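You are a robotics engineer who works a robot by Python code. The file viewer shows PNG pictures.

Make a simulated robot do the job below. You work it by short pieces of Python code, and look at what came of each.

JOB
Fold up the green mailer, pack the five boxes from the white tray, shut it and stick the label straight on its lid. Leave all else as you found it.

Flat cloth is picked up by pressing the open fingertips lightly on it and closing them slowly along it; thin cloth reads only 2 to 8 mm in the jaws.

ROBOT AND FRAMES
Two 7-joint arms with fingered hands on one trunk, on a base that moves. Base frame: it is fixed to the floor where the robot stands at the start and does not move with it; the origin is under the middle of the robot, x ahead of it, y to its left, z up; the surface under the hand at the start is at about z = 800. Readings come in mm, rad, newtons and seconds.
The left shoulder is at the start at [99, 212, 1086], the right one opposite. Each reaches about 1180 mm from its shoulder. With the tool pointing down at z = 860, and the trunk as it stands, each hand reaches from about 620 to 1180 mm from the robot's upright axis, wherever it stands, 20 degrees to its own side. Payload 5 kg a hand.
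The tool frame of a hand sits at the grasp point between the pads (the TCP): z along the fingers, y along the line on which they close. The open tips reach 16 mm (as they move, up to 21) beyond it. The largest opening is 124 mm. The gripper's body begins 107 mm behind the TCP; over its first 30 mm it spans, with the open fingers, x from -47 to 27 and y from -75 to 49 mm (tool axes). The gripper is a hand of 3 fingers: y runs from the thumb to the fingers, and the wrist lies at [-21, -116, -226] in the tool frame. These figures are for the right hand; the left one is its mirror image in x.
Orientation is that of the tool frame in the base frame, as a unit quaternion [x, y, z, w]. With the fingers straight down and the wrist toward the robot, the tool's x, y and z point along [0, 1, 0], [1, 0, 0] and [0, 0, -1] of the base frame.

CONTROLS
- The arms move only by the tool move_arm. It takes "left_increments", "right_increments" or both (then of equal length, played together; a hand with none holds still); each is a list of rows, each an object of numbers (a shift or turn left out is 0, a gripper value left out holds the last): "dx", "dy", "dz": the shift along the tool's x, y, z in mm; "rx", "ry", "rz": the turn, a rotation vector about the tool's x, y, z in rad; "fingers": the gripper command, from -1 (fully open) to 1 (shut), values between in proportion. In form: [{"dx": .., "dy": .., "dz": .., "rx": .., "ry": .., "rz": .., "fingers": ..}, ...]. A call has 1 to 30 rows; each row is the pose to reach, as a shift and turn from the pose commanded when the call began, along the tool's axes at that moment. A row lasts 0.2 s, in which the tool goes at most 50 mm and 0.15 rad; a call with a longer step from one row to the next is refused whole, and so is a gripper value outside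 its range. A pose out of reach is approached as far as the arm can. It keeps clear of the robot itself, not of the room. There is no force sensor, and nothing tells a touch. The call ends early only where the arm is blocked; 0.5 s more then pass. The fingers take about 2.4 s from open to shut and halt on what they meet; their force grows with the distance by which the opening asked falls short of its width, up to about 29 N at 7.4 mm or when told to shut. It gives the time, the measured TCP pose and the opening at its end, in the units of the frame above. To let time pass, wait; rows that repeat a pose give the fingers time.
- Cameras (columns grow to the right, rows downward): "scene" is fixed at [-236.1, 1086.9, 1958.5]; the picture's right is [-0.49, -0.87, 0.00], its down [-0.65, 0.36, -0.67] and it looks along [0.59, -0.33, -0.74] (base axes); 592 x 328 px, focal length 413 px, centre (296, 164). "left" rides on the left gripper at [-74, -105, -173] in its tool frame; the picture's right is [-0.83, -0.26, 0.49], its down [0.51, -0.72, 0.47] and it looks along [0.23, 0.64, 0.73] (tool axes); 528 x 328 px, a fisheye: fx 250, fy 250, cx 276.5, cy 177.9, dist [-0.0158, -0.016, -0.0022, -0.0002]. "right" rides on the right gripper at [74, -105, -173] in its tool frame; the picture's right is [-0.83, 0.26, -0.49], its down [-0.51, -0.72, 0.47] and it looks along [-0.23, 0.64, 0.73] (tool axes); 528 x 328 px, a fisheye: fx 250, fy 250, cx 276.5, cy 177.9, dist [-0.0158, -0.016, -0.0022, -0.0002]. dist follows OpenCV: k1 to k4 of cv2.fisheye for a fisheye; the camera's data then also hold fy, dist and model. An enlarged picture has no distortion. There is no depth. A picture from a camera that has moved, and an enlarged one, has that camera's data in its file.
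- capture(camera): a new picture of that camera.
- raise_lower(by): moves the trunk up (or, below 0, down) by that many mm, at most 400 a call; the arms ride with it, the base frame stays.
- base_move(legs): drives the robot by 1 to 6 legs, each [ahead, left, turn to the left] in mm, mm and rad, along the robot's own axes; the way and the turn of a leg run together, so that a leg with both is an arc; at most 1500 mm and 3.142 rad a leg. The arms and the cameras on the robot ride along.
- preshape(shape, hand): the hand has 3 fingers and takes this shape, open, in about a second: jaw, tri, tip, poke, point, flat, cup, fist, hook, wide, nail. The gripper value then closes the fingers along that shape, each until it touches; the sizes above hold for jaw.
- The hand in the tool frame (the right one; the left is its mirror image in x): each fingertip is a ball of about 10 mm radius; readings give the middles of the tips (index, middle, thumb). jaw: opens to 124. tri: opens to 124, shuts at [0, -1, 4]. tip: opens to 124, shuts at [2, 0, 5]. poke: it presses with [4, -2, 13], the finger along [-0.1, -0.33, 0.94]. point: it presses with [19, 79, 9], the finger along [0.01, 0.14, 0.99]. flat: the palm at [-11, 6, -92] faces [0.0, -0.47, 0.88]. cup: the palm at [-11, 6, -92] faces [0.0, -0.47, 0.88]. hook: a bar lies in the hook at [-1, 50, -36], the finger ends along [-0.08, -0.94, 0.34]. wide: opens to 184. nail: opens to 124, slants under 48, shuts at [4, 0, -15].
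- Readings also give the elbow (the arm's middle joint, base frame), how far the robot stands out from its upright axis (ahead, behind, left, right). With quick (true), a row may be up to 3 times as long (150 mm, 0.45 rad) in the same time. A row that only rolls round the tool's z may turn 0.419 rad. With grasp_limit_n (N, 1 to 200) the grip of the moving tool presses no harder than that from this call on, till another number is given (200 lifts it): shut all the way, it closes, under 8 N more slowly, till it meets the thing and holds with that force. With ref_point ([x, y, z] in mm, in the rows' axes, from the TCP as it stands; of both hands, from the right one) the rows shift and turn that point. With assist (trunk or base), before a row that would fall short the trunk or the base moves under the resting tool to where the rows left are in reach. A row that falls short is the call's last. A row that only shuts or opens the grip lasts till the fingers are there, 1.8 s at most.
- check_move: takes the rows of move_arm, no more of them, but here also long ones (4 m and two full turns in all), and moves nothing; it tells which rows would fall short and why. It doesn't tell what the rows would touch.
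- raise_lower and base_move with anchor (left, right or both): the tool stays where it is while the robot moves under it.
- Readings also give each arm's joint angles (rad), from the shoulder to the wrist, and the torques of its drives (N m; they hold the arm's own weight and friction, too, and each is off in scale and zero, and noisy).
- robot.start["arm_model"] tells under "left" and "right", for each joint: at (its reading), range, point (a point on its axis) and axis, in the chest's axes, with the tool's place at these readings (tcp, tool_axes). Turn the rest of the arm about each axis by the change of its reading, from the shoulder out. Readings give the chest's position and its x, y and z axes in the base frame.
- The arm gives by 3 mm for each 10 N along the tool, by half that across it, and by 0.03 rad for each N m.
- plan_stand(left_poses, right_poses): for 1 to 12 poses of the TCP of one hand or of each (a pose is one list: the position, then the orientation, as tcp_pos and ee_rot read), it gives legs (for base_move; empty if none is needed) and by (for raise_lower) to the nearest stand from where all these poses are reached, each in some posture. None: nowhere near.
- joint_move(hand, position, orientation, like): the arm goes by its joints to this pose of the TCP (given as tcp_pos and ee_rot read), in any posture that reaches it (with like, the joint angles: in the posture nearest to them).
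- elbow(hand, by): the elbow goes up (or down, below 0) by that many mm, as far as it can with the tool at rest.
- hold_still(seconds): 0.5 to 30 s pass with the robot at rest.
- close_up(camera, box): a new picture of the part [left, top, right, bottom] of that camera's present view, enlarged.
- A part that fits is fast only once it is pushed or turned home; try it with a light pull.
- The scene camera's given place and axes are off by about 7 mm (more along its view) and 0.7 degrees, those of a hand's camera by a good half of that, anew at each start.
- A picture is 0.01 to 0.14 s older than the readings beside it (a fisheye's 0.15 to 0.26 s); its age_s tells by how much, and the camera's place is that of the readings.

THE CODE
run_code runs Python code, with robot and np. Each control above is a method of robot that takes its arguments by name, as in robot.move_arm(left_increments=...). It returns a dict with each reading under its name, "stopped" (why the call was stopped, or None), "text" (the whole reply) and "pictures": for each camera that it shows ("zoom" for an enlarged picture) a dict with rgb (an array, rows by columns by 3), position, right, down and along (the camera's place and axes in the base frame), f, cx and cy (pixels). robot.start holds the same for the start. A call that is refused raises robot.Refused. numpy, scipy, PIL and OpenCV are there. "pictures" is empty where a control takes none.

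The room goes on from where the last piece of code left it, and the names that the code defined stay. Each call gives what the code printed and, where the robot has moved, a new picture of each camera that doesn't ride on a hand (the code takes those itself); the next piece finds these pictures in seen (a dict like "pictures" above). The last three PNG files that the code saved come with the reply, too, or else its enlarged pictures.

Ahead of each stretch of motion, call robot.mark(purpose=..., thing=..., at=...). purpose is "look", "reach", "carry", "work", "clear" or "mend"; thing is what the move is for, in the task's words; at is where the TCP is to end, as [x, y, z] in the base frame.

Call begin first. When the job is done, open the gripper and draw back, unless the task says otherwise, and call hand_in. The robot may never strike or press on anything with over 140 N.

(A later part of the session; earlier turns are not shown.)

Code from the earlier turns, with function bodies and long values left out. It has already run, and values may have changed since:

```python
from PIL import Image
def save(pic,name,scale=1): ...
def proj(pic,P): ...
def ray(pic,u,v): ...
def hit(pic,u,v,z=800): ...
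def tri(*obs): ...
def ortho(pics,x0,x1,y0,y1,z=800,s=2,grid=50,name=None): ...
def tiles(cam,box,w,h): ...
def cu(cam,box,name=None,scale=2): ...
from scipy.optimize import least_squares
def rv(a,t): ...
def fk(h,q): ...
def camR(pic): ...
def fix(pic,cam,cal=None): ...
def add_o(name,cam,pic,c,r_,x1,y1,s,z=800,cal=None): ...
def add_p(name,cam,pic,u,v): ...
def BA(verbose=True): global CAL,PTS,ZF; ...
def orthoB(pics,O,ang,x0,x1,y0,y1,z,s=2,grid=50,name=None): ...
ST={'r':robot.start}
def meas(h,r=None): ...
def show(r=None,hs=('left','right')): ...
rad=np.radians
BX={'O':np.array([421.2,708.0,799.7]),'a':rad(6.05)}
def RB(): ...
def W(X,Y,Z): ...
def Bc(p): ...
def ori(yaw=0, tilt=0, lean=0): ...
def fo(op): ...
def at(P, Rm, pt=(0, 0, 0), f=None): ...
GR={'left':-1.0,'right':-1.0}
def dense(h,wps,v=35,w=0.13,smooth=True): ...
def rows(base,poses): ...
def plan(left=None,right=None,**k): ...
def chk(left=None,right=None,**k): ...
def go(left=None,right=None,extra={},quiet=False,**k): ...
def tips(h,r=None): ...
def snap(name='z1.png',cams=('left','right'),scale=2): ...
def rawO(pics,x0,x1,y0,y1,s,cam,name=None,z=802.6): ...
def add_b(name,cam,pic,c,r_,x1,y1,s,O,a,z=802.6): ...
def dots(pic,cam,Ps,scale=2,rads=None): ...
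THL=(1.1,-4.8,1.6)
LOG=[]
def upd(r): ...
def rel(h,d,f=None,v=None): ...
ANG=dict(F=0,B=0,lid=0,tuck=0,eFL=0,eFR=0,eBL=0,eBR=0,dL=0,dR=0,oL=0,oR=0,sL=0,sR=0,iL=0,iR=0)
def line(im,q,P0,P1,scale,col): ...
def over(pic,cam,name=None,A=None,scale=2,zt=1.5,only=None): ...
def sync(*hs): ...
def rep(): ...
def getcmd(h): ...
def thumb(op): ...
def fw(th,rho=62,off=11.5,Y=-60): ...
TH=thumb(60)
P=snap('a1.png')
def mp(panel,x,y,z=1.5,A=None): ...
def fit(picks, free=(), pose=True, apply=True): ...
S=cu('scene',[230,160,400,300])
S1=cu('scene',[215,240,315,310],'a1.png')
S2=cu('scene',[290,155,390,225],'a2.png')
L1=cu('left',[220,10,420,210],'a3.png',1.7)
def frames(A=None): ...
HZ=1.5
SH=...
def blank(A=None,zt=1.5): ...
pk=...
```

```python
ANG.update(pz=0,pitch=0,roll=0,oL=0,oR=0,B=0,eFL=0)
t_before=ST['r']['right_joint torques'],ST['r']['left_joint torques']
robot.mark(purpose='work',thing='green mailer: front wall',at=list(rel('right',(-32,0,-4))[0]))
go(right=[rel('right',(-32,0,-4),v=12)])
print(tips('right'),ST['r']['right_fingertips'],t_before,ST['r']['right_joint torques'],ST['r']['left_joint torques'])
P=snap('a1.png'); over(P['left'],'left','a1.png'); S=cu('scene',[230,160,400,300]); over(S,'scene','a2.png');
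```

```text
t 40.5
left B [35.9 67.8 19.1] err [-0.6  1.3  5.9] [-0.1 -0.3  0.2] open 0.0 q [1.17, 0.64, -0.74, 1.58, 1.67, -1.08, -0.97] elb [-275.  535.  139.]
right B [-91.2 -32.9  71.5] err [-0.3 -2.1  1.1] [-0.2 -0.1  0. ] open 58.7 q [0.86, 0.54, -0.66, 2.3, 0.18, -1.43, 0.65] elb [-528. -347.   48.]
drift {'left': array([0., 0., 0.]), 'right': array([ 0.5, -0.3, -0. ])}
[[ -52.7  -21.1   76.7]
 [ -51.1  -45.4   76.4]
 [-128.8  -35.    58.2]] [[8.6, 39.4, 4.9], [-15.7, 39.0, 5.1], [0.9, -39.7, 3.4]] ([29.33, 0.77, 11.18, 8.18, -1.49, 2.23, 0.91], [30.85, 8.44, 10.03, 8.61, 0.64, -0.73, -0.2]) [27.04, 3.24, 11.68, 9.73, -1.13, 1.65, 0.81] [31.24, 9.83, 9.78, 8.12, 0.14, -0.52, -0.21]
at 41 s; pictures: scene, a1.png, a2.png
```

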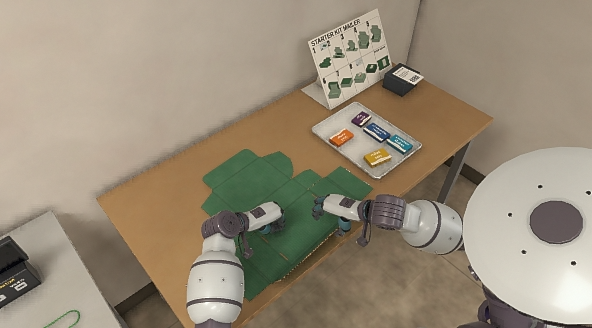

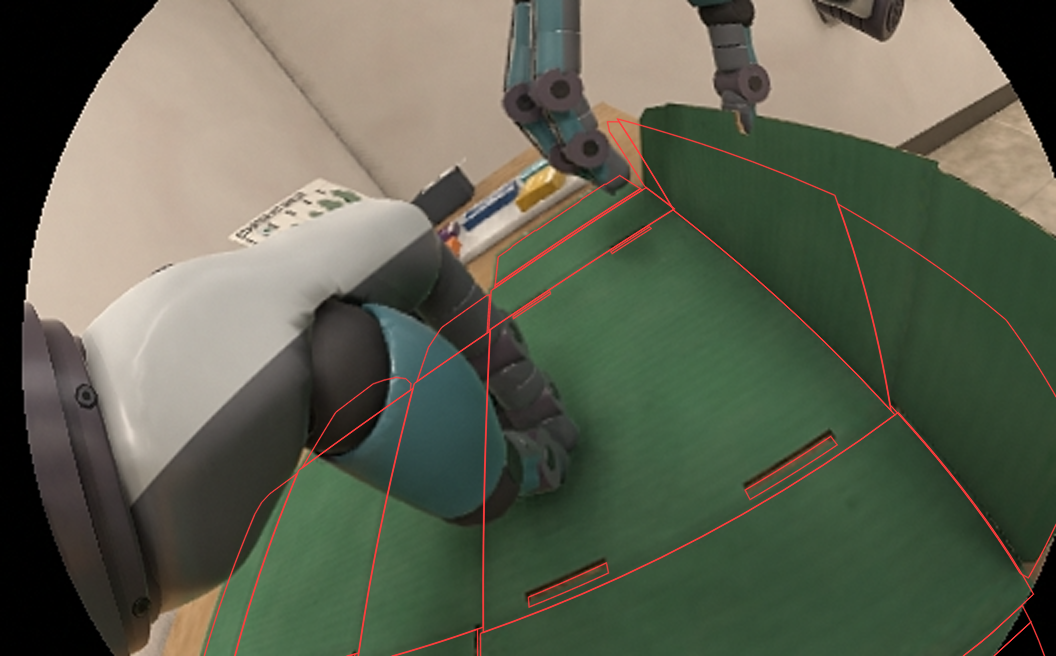

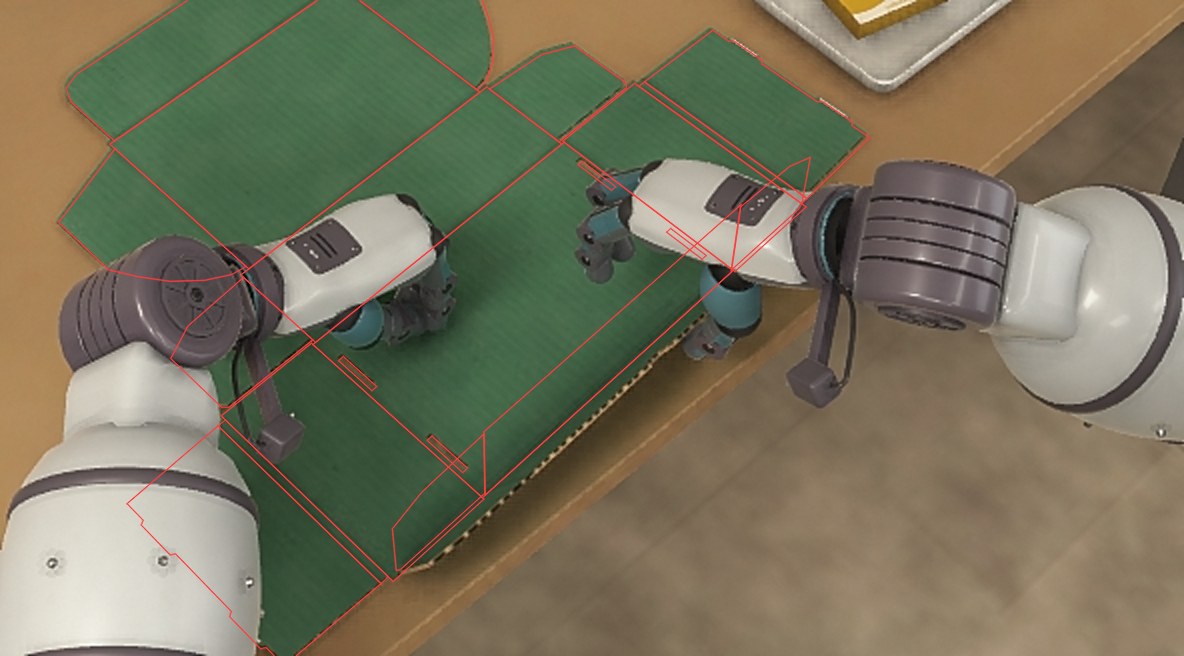

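```python
fit([(P['left'],'left',2,938,161,'F',-165.5,125.5,3)],['F'],pose=False)
a=cu('left',[330,20,410,100],'a1.png',1.5); b=cu('right',[200,200,328,328],'a2.png',1.5)
```

```text
shift [-0. -0.  0.] {'F': 60.7} res [1.]
pose [441.8 702.  800. ] 16.738605328580423
at 41 s; pictures: a1.png, a2.png
```

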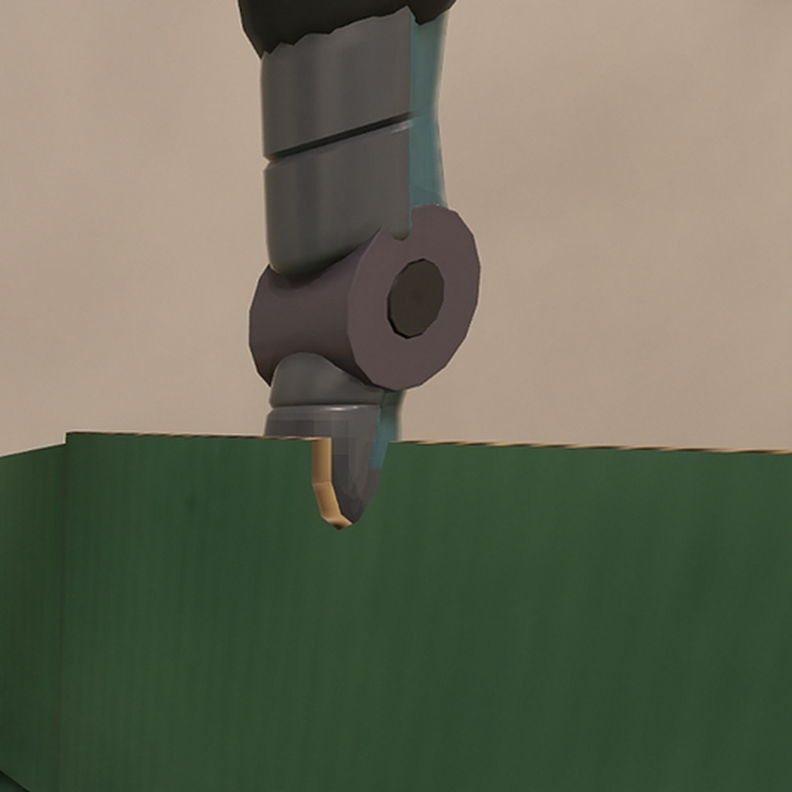

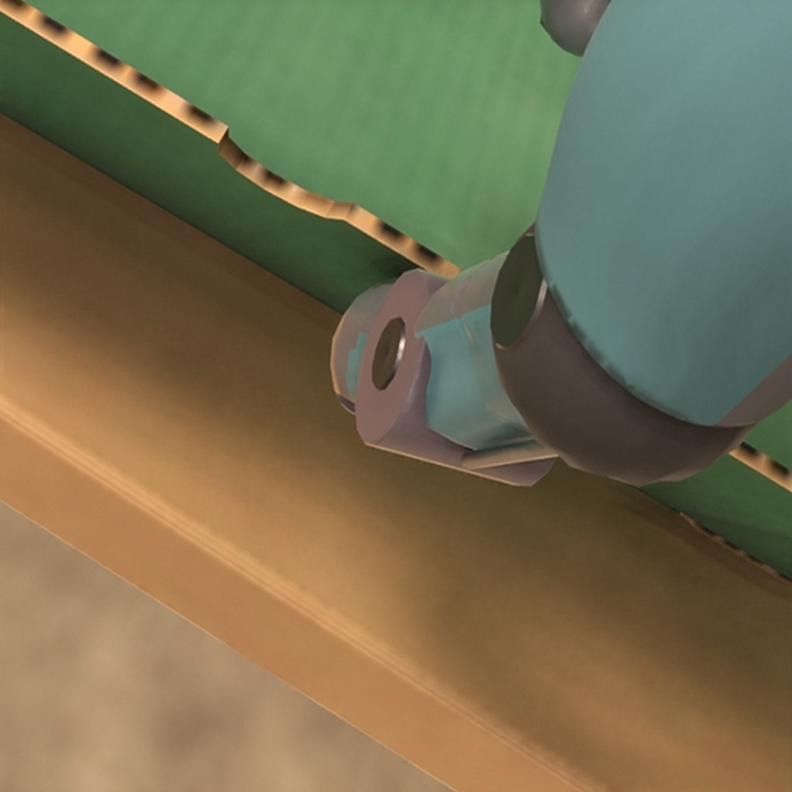

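```python
robot.mark(purpose='reach',thing='green mailer: front wall',at=list(W(-125,45,60)))
go(right=[at((-150,-30,46),ori(10,22),TH)+(16,),at((-160,45,38),ori(15,35),TH)+(25,)])
print(tips('right'),ST['r']['right_joint torques'])
Pl=robot.capture(camera='left')['pictures']['left']; over(Pl,'left','a1.png'); S=cu('scene',[230,160,400,300]); over(S,'scene','a2.png');
```

```text
t 42.1
left B [36.  66.8 18.4] err [0.2 0.1 5.2] [-0.1 -0.2  0.1] open 0.0 q [1.17, 0.64, -0.74, 1.58, 1.67, -1.08, -0.97] elb [-275.  535.  139.]
right B [-131.4   56.8   64.8] err [-1.2  3.8  0.7] [-0.1 -0.2 -0.2] open 59.5 q [0.61, 0.51, -0.75, 2.37, -0.18, -0.97, 0.65] elb [-628. -317.   13.]
drift {'left': array([-0.8,  0.2,  0. ]), 'right': array([-0.3, -0.1, -0. ])}
[[ -99.8   74.1   83.5]
 [ -93.8   50.6   83.2]
 [-160.8   48.5   39.7]] [17.66, 2.57, 7.64, 10.32, -0.89, 1.56, 0.84]
at 43 s; pictures: scene, a1.png, a2.png
```

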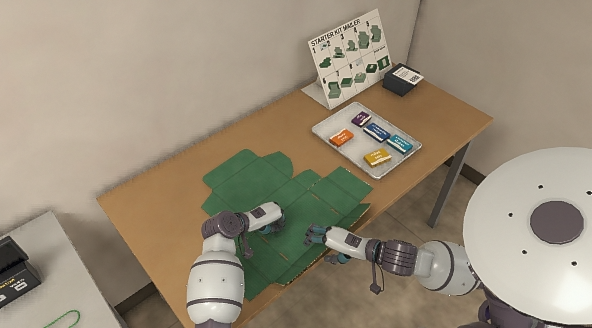

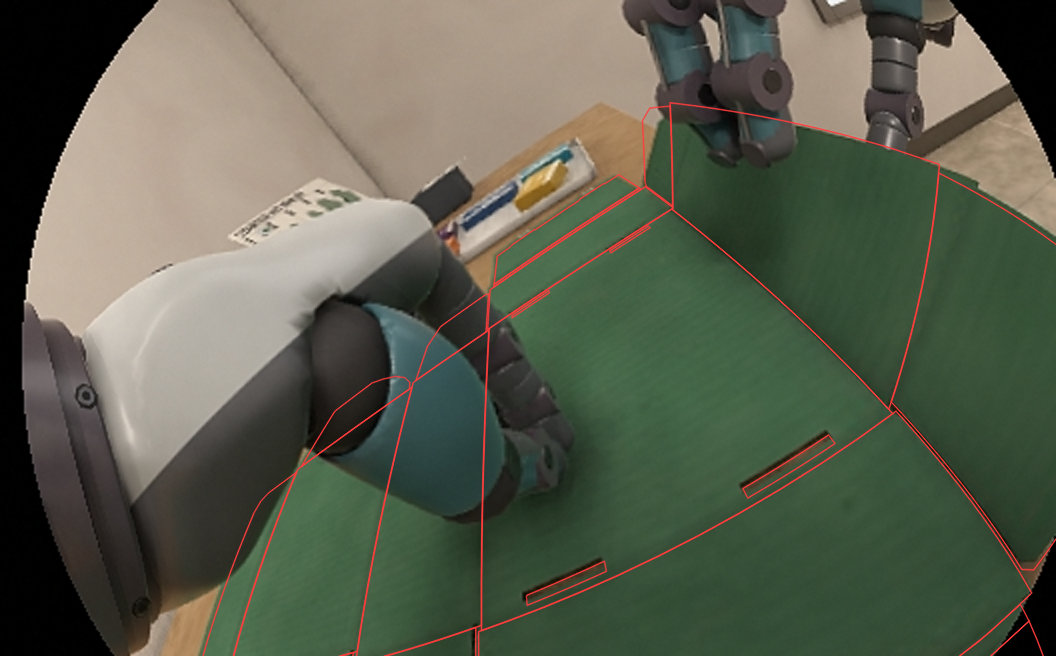

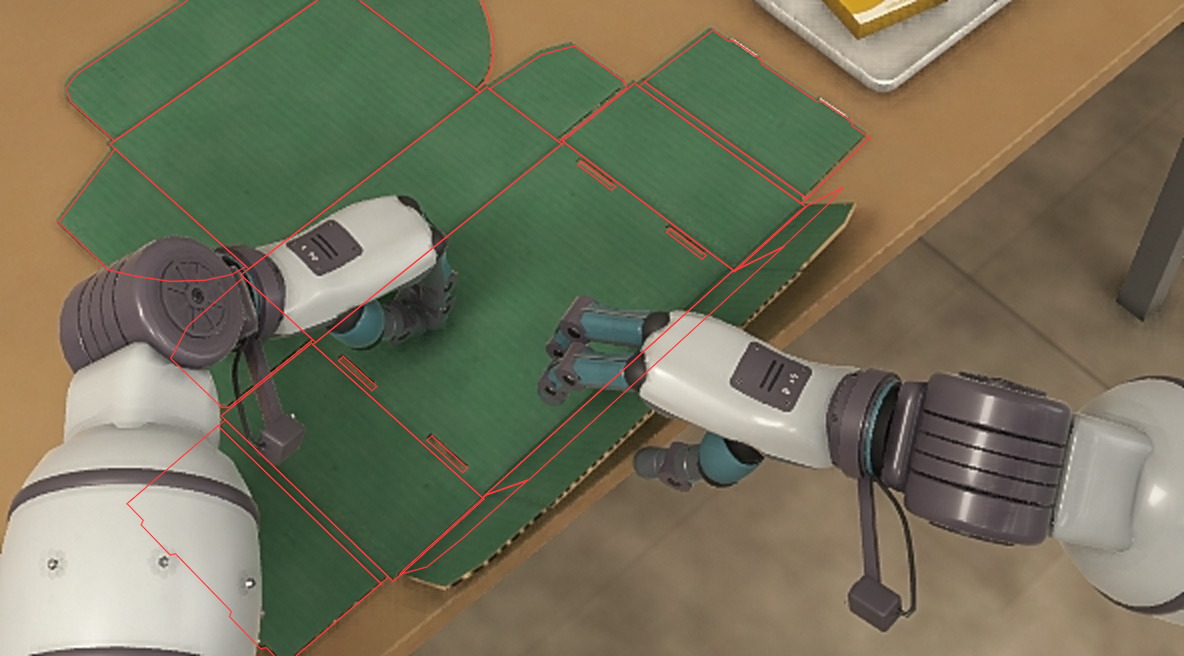

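```python
fit([(Pl,'left',2,977,183,'F',-165.5,125.5,3),(S,'scene',2,443,587,'eFL',-146.5,205.5,3),(S,'scene',2,853,204,'eFR',-146.5,-205.5,3)],['F'],pose=False)
t=tips('right')[2]; print(np.degrees(np.arctan2(t[2]-1.5,-84.5-t[0]))+np.degrees(np.arcsin(11.5/np.hypot(t[2]-1.5,-84.5-t[0]))))
b=cu('right',[140,140,328,328],'a2.png',1.5)
```

```text
shift [ 0. -0.  0.] {'F': 44.8} res [1.  1.3 1.1]
pose [441.8 702.  800. ] 16.7393394988919
34.34901619039836
at 43 s; pictures: a2.png
```

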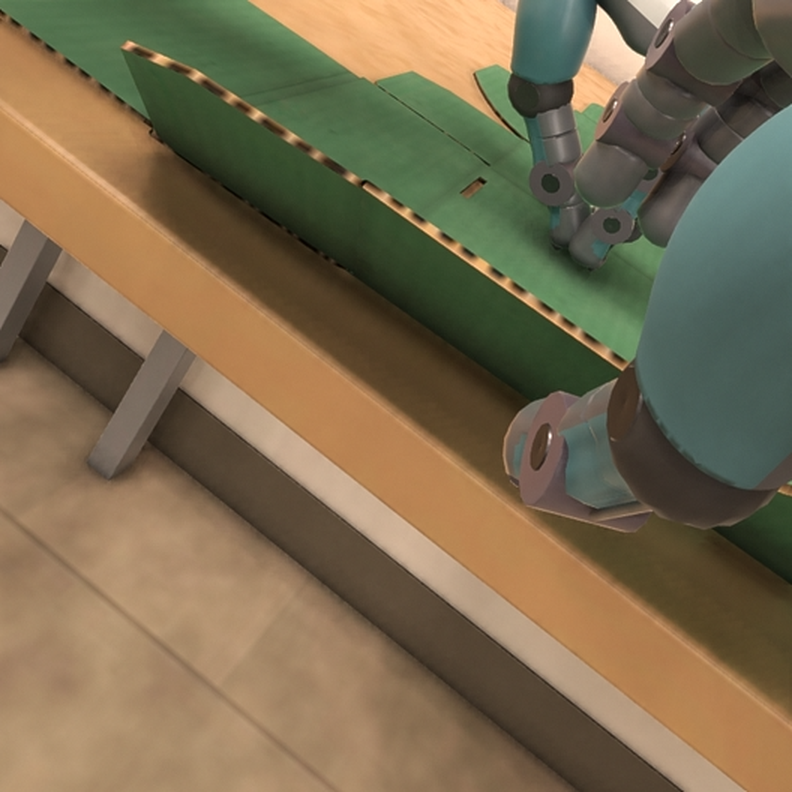

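```python
TH=thumb(30)
robot.mark(purpose='work',thing='green mailer: front wall',at=list(at(fw(135,Y=48),ori(15,35),TH)[0]))
go(left=[rel('left',(0,0,-2.5))],right=[at(fw(42,64,Y=48),ori(15,40),thumb(45),fo(45))+(14,)]+[at(fw(th,64,Y=48),ori(15,35),TH,fo(30))+(14,) for th in (60,78,95,112)])
print(tips('right'),ST['r']['right_fingertips'],ST['r']['right_joint torques'])
ANG['F']=112
Pl=robot.capture(camera='left')['pictures']['left']; over(Pl,'left','a1.png'); S=cu('scene',[230,160,400,300]); over(S,'scene','a2.png');
```

```text
t 45.1
left B [37.2 68.1 16.4] err [-0.4  1.   5.3] [-0.3 -0.1  0.2] open 0.0 q [1.17, 0.64, -0.74, 1.58, 1.67, -1.08, -0.98] elb [-276.  538.  135.]
right B [-55.8  53.2  84. ] err [-0.6  0.8  2.2] [-0.1  0.1 -0.1] open 26.9 q [0.78, 0.48, -0.75, 2.24, -0.06, -0.98, 0.63] elb [-548. -316.   24.]
drift {'left': array([1.8, 0.4, 0.5]), 'right': array([-2.2, -0.5, -0.8])}
[[-33.9  66.8  94.4]
 [-29.6  43.6  93.6]
 [-77.8  47.9  62.4]] [[7.5, 26.2, 5.5], [-16.0, 24.2, 5.2], [0.6, -30.9, 4.8]] [22.85, 1.61, 9.25, 9.12, -1.21, 1.65, 1.03]
at 45 s; pictures: scene, a1.png, a2.png
```

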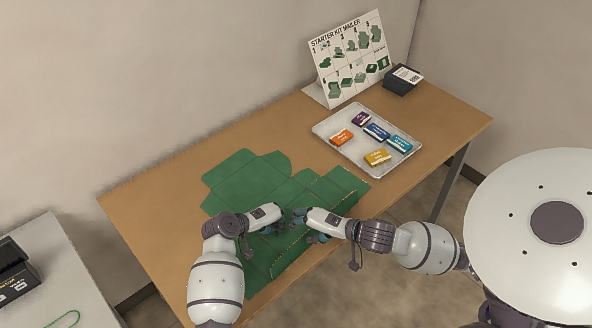

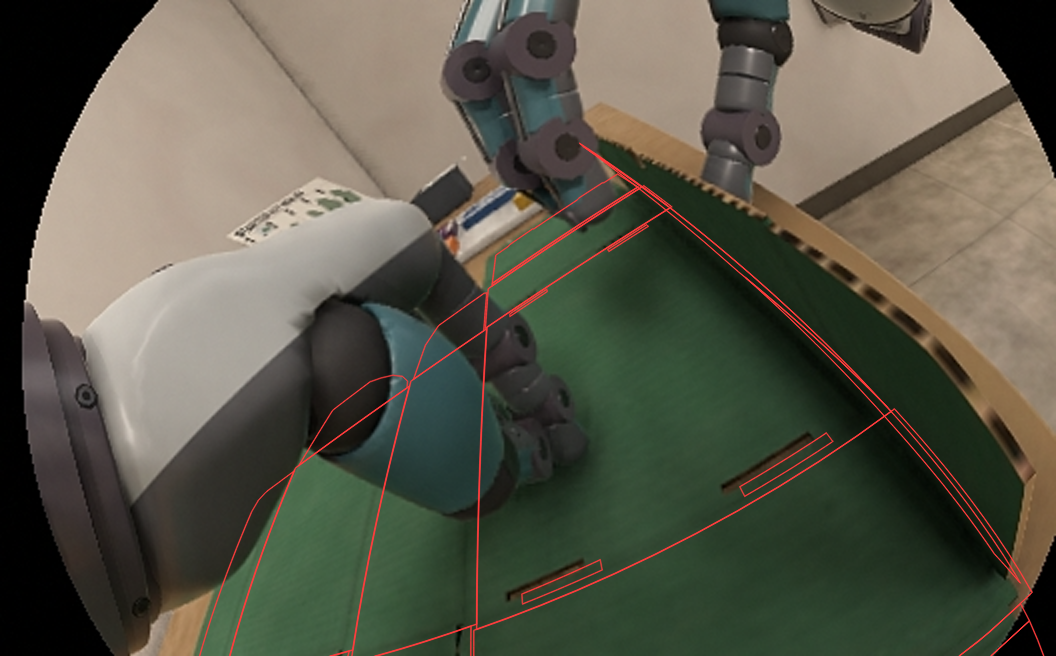

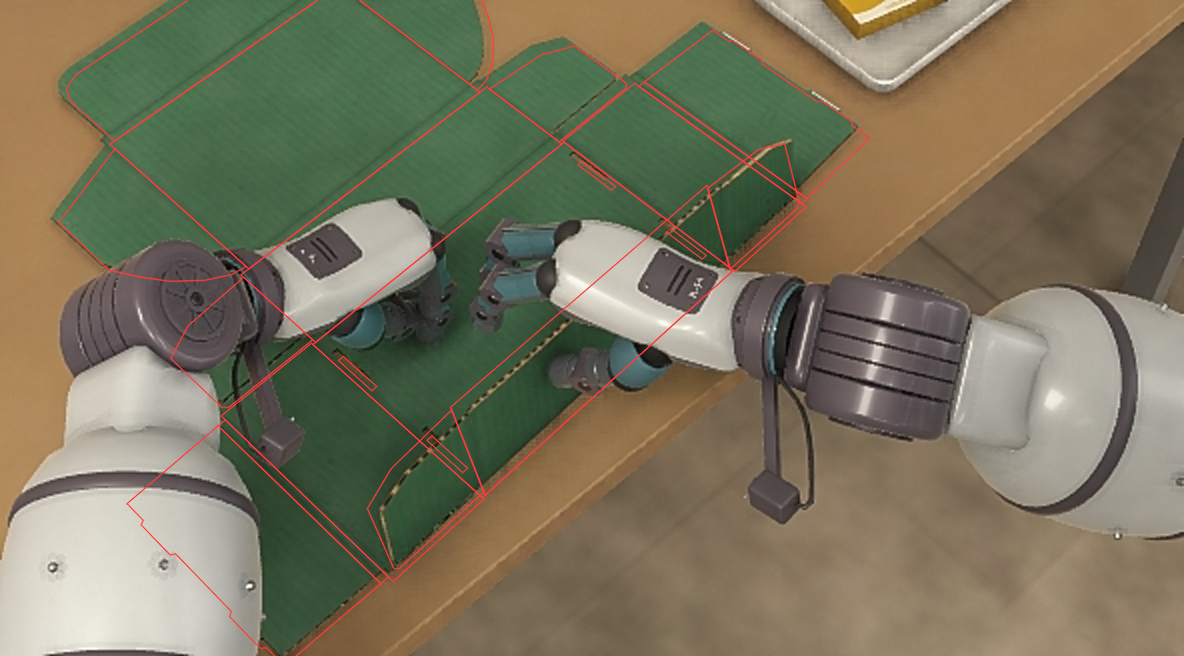

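```python
L1=cu('left',[328,60,528,260],'a1.png',1.7)
fit([(Pl,'left',2,545,580,'base',44.7,122,3),(Pl,'left',2,767,462,'base',-44.7,122,3),(S,'scene',2,703,22,'iR',79,-296,3),(S,'scene',2,51,218,'dL',298,190,3),(S,'scene',2,857,128,'iR',-79,-296,3),(S,'scene',2,383,511,'eFL',-146.5,205.5,1.5),(S,'scene',2,790,140,'eFR',-146.5,-205.5,1.5),(Pl,'left',2,1028,478,'eFL',-146.5,205.5,1.5)],['F'])
over(Pl,'left','a2.png')
print(tips('right'),tips('left'),ST['r']['left_fingertips'],ST['r']['left_joint torques'])
for l in LOG[-6:]: print(l['time_s'],l['right_joint angles'],l['right_joint torques'])
```

```text
shift [ 7.2 -2.2  0.9] {'F': 98.4} res [1.1 1.  1.5 1.1 3.1 1.  1.2 1.4]
pose [449.3 701.9 800. ] 17.616216503545434
[[-40.   69.6  94.4]
 [-36.1  46.4  93.6]
 [-84.2  51.4  62.4]] [[20.2 67.9 12.1]
 [48.  63.4 15.8]
 [33.3 66.2 17.9]] [[-10.8, 0.8, 4.8], [17.1, 5.3, 2.6], [2.4, 3.9, -0.1]] [32.12, 9.1, 10.21, 7.85, 0.11, -0.32, -0.32]
32.6 [1.44, 0.84, -1.004, 1.813, 0.843, -0.993, 0.489] [38.18, 6.84, 18.64, 4.15, -0.63, 1.72, 1.04]
36.3 [0.138, 0.386, -0.274, 2.028, -0.344, 0.464, 0.653] [5.76, 4.11, 6.16, 13.42, 0.86, 1.44, 0.89]
39.3 [0.911, 0.506, -0.66, 2.229, 0.213, -1.422, 0.627] [29.33, 0.77, 11.18, 8.18, -1.49, 2.23, 0.91]
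40.5 [0.859, 0.536, -0.663, 2.299, 0.185, -1.428, 0.651] [27.04, 3.24, 11.68, 9.73, -1.13, 1.65, 0.81]
42.1 [0.614, 0.513, -0.749, 2.367, -0.18, -0.972, 0.648] [17.66, 2.57, 7.64, 10.32, -0.89, 1.56, 0.84]
45.1 [0.784, 0.475, -0.747, 2.243, -0.059, -0.983, 0.632] [22.85, 1.61, 9.25, 9.12, -1.21, 1.65, 1.03]
at 45 s; pictures: a1.png, a2.png
```

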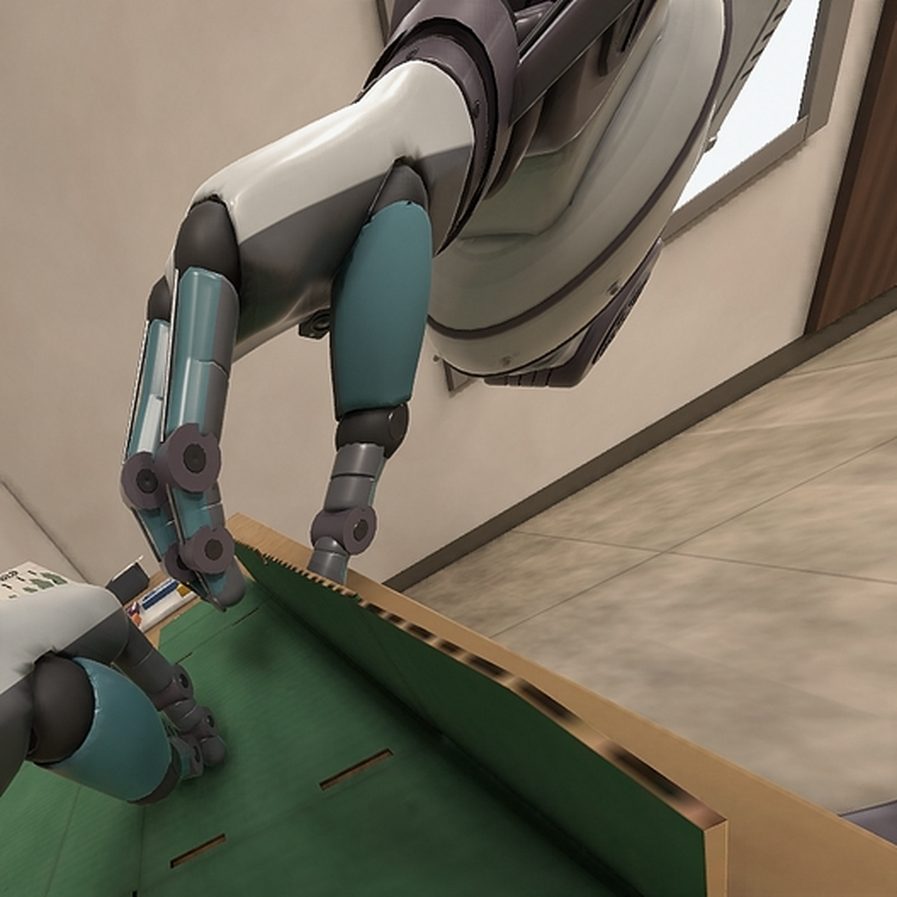

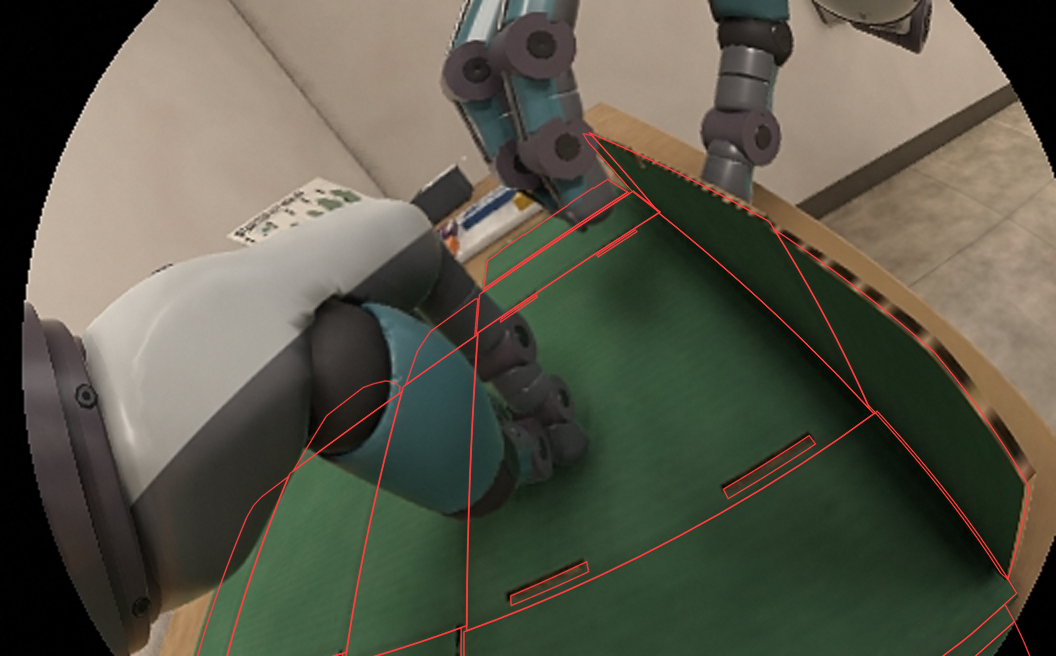

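```python
sync('right')
Rr=ori(15,35)
go(right=[at(fw(th,rho,Y=50),Rr,TH)+(9,) for th,rho in ((112,57),(124,55),(136,55))])
print(tips('right'),ST['r']['right_fingertips'],ST['r']['right_joint torques'])
ANG['F']=130
Pl=robot.capture(camera='left')['pictures']['left']; over(Pl,'left','a1.png'); S=cu('scene',[230,160,400,300]); over(S,'scene','a2.png');
```

```text
t 46.7
left B [31.  69.8 16.3] err [0.8 1.  5.6] [-0.3 -0.2  0.2] open 0.0 q [1.17, 0.64, -0.74, 1.58, 1.67, -1.08, -0.98] elb [-275.  545.  135.]
right B [-36.   55.   69.6] err [-2.9 -0.7  3.2] [-0.2  0.5  0.1] open 30.1 q [0.82, 0.47, -0.75, 2.16, -0.02, -0.92, 0.61] elb [-545. -303.   26.]
drift {'left': array([-1.2, -0.1, -0.4]), 'right': array([1.6, 0.8, 0.9])}
[[-15.8  69.4  79.9]
 [ -9.7  45.5  79.1]
 [-52.8  50.2  53.5]] [[8.7, 25.0, 4.7], [-16.0, 24.2, 5.2], [-0.2, -23.5, 3.4]] [24.9, -0.72, 10.68, 9.59, -1.16, 1.85, 0.86]
at 47 s; pictures: scene, a1.png, a2.png
```

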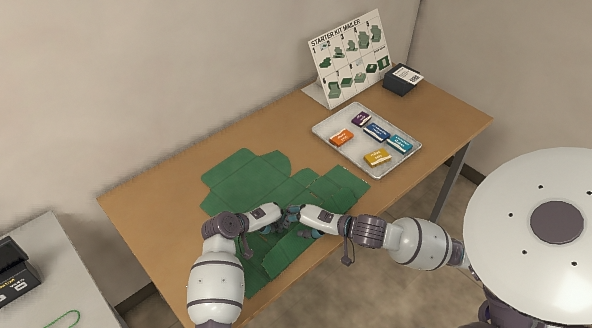

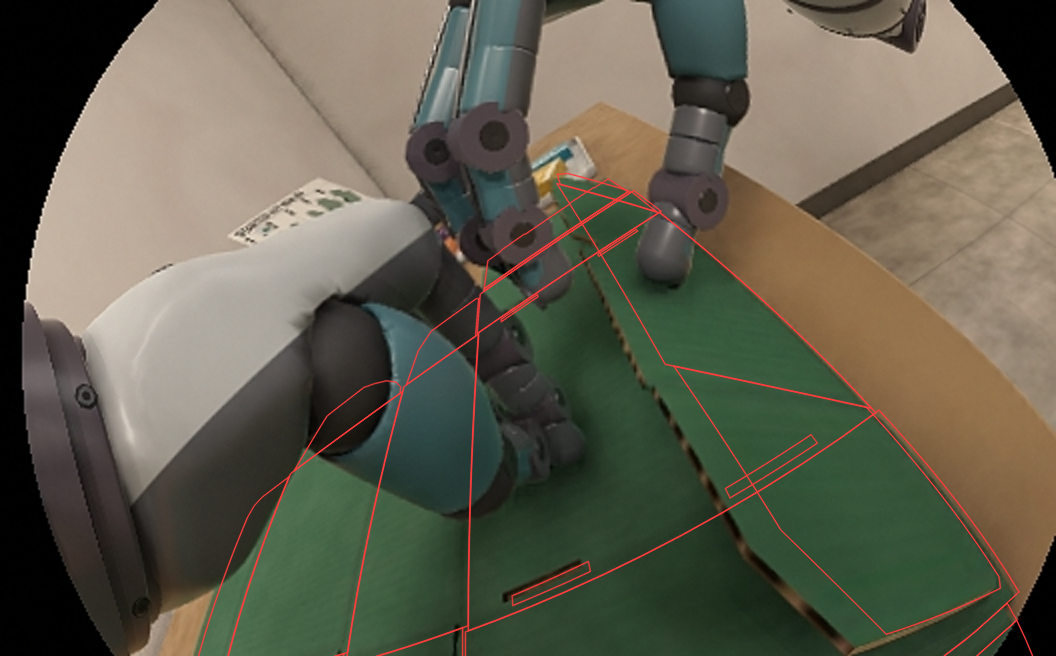

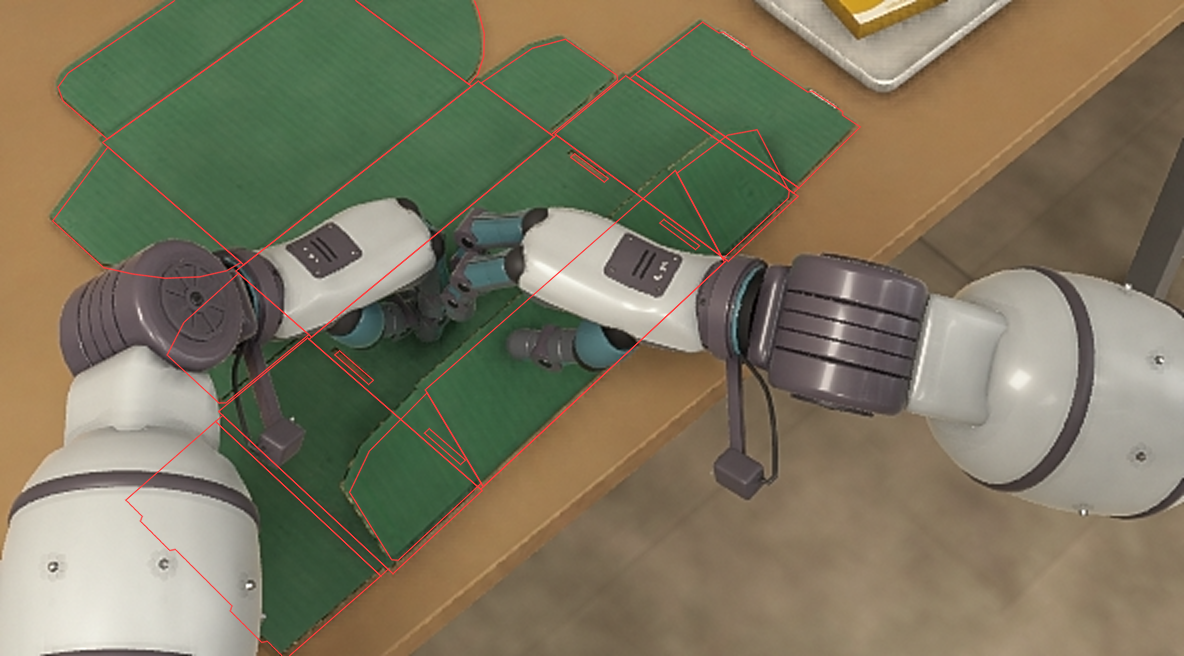

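```python
fit([(Pl,'left',2,850,651,'eFL',-146.5,205.5,1.5),(Pl,'left',2,746,553,'eFL',-159,180,1.5),(Pl,'left',2,543,582,'base',44.7,122,3),(S,'scene',2,701,21,'iR',79,-296,3),(S,'scene',2,50,218,'dL',298,190,3)],['F'])
go(right=[at(fw(th,rho,Y=52),Rr,thumb(op),fo(op))+(18,) for th,rho,op in ((115,62,34),(90,64,44),(62,64,56))])
print(tips('right'))
ANG['F']=80
Pl=robot.capture(camera='left')['pictures']['left']; over(Pl,'left','a1.png'); S=cu('scene',[230,160,400,300]); over(S,'scene','a2.png');
```

```text
shift [ 1.8 -0.9  0. ] {'F': 135.5} res [1.1 1.3 0.3 2.  1.1]
pose [451.4 701.6 800. ] 17.623699361104045
t 48.1
left B [29.2 70.7 16.3] err [0.8 1.  5.6] [-0.3 -0.1  0.2] open 0.0 q [1.16, 0.64, -0.74, 1.57, 1.67, -1.08, -0.98] elb [-278.  543.  134.]
right B [-96.6  60.6  76.4] err [-0.9  0.7 -0.8] [-0.1 -0.   0.1] open 54.2 q [0.72, 0.5, -0.75, 2.3, -0.09, -0.98, 0.63] elb [-589. -309.   20.]
drift {'left': array([0., 0., 0.]), 'right': array([ 0.6,  0.3, -0.4])}
[[ -67.    77.7   94.3]
 [ -60.3   53.4   94.3]
 [-125.4   52.3   51. ]]
at 48 s; pictures: scene, a1.png, a2.png
```

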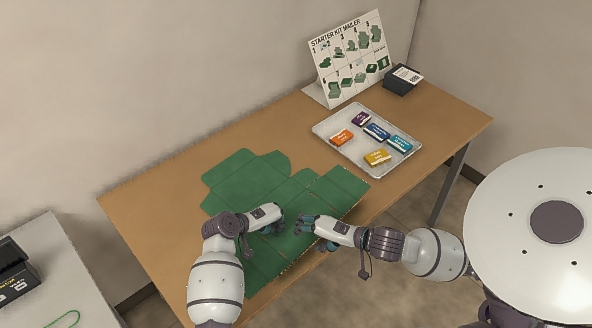

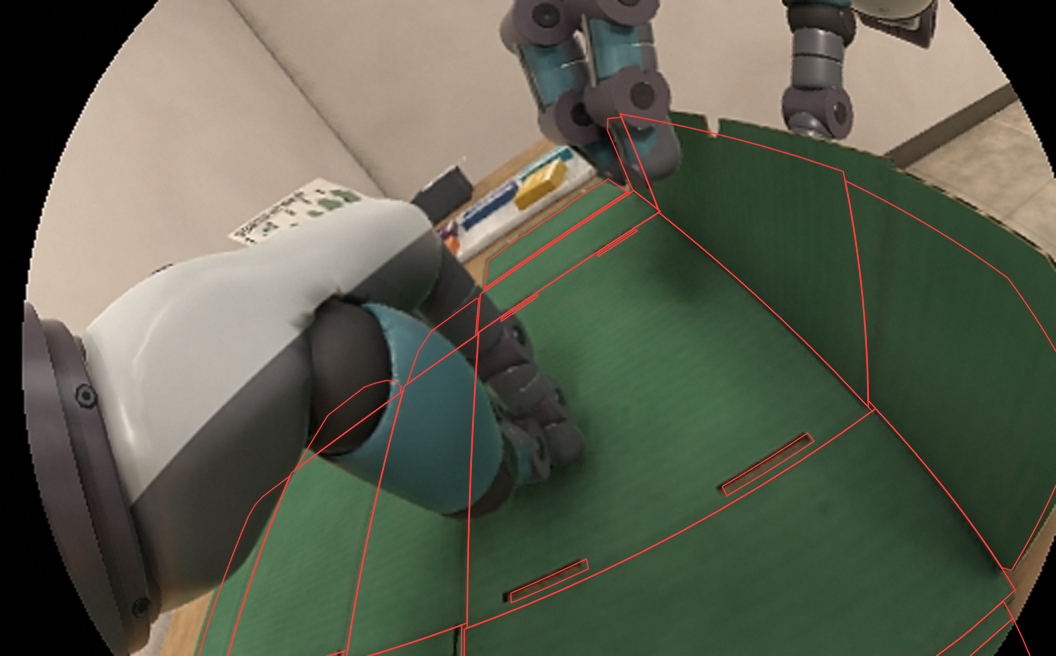

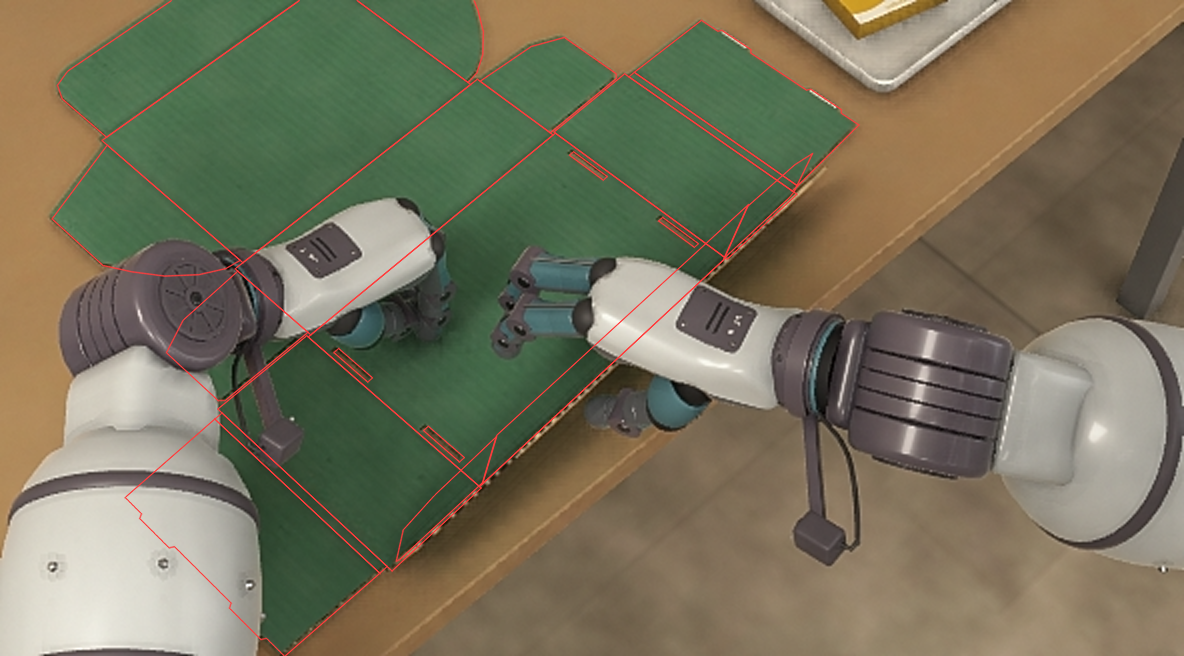

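```python
fit([(Pl,'left',2,890,157,'F',-165.5,125.5,3)],['F'],pose=False)
t=tips('right')[2]; print(np.degrees(np.arctan2(t[2]-1.5,-84.5-t[0]))+np.degrees(np.arcsin(11.5/np.hypot(t[2]-1.5,-84.5-t[0]))))
b=cu('right',[170,170,328,328],'a2.png',1.5); print(ST['r']['right_fingertips'])
```

```text
shift [-0. -0.  0.] {'F': 66.4} res [0.8]
pose [451.4 701.6 800. ] 17.62380590091697
60.78170798515064
[[8.8, 37.3, 4.2], [-16.4, 37.4, 4.3], [-0.4, -39.1, 3.6]]
at 48 s; pictures: a2.png
```

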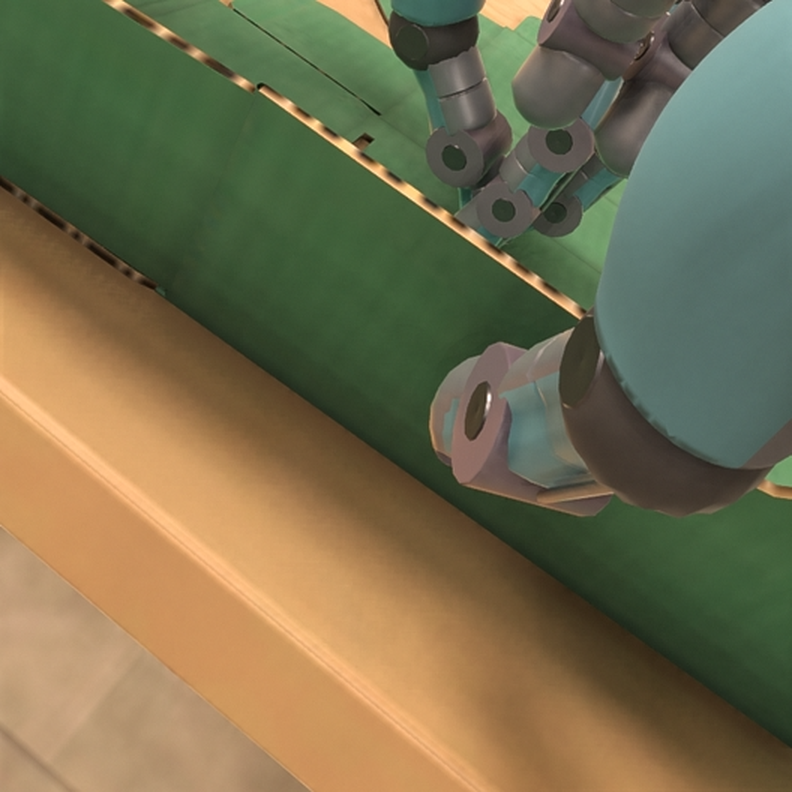

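```python
PIN=(-3,0,4)
def onF(th,rho,Y): t=rad(th); return (-84.5-rho*np.cos(t),Y,1.5+rho*np.sin(t))
Rp=ori(0,23.6); pp=at(onF(66.4,60,52),Rp,PIN)
robot.mark(purpose='reach',thing='green mailer: front wall',at=list(pp[0]))
go(left=[at((35,85,70),ori(-92,16),THL),at((85,230,130),ori(-100,0),THL)],right=[pp[:2]+(fo(40),),pp[:2]+(1,)],quiet=True)
r=upd(robot.preshape(shape='flat',hand='left')); GR['left']=-1; rep()
print(r['left_fingertips'],r['right_fingertips'],tips('left'),tips('right'))
P=snap('a1.png'); S=cu('scene',[170,140,400,300]); over(S,'scene','a2.png');
```

```text
t 51.7
left B [ 80.8 225.5 131.3] err [-2.   0.4  0.2] [-0.2  0.   0. ] open 119.0 q [1.46, 0.78, -0.79, 1.51, 1.67, -1.5, -0.99] elb [-228.  589.  250.]
right B [-109.2   55.2   61.6] err [0.7 0.9 1.3] [ 0.2 -0.1 -0.1] open 0.0 q [0.72, 0.34, -0.76, 2.31, -0.22, -1.38, 0.67] elb [-572. -238.   -9.]
drift {'left': array([-0.3, -0.4, -0.5]), 'right': array([ 0.3, -0.7,  0.1])}
[[-16.5, 116.5, -28.6], [16.4, 126.3, -18.1], [-52.9, 67.6, -55.5]] [[10.7, 4.9, 5.6], [-15.2, 5.6, 4.2], [0.7, -11.3, 2.8]] [[ 44.4 113.7 160.4]
 [ 75.1  98.4 149.9]
 [ 17.  168.3 187. ]] [[-102.4   65.9   58.5]
 [-102.4   40.    59.9]
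 [-118.4   56.    54.5]]
at 52 s; pictures: scene, a1.png, a2.png
```

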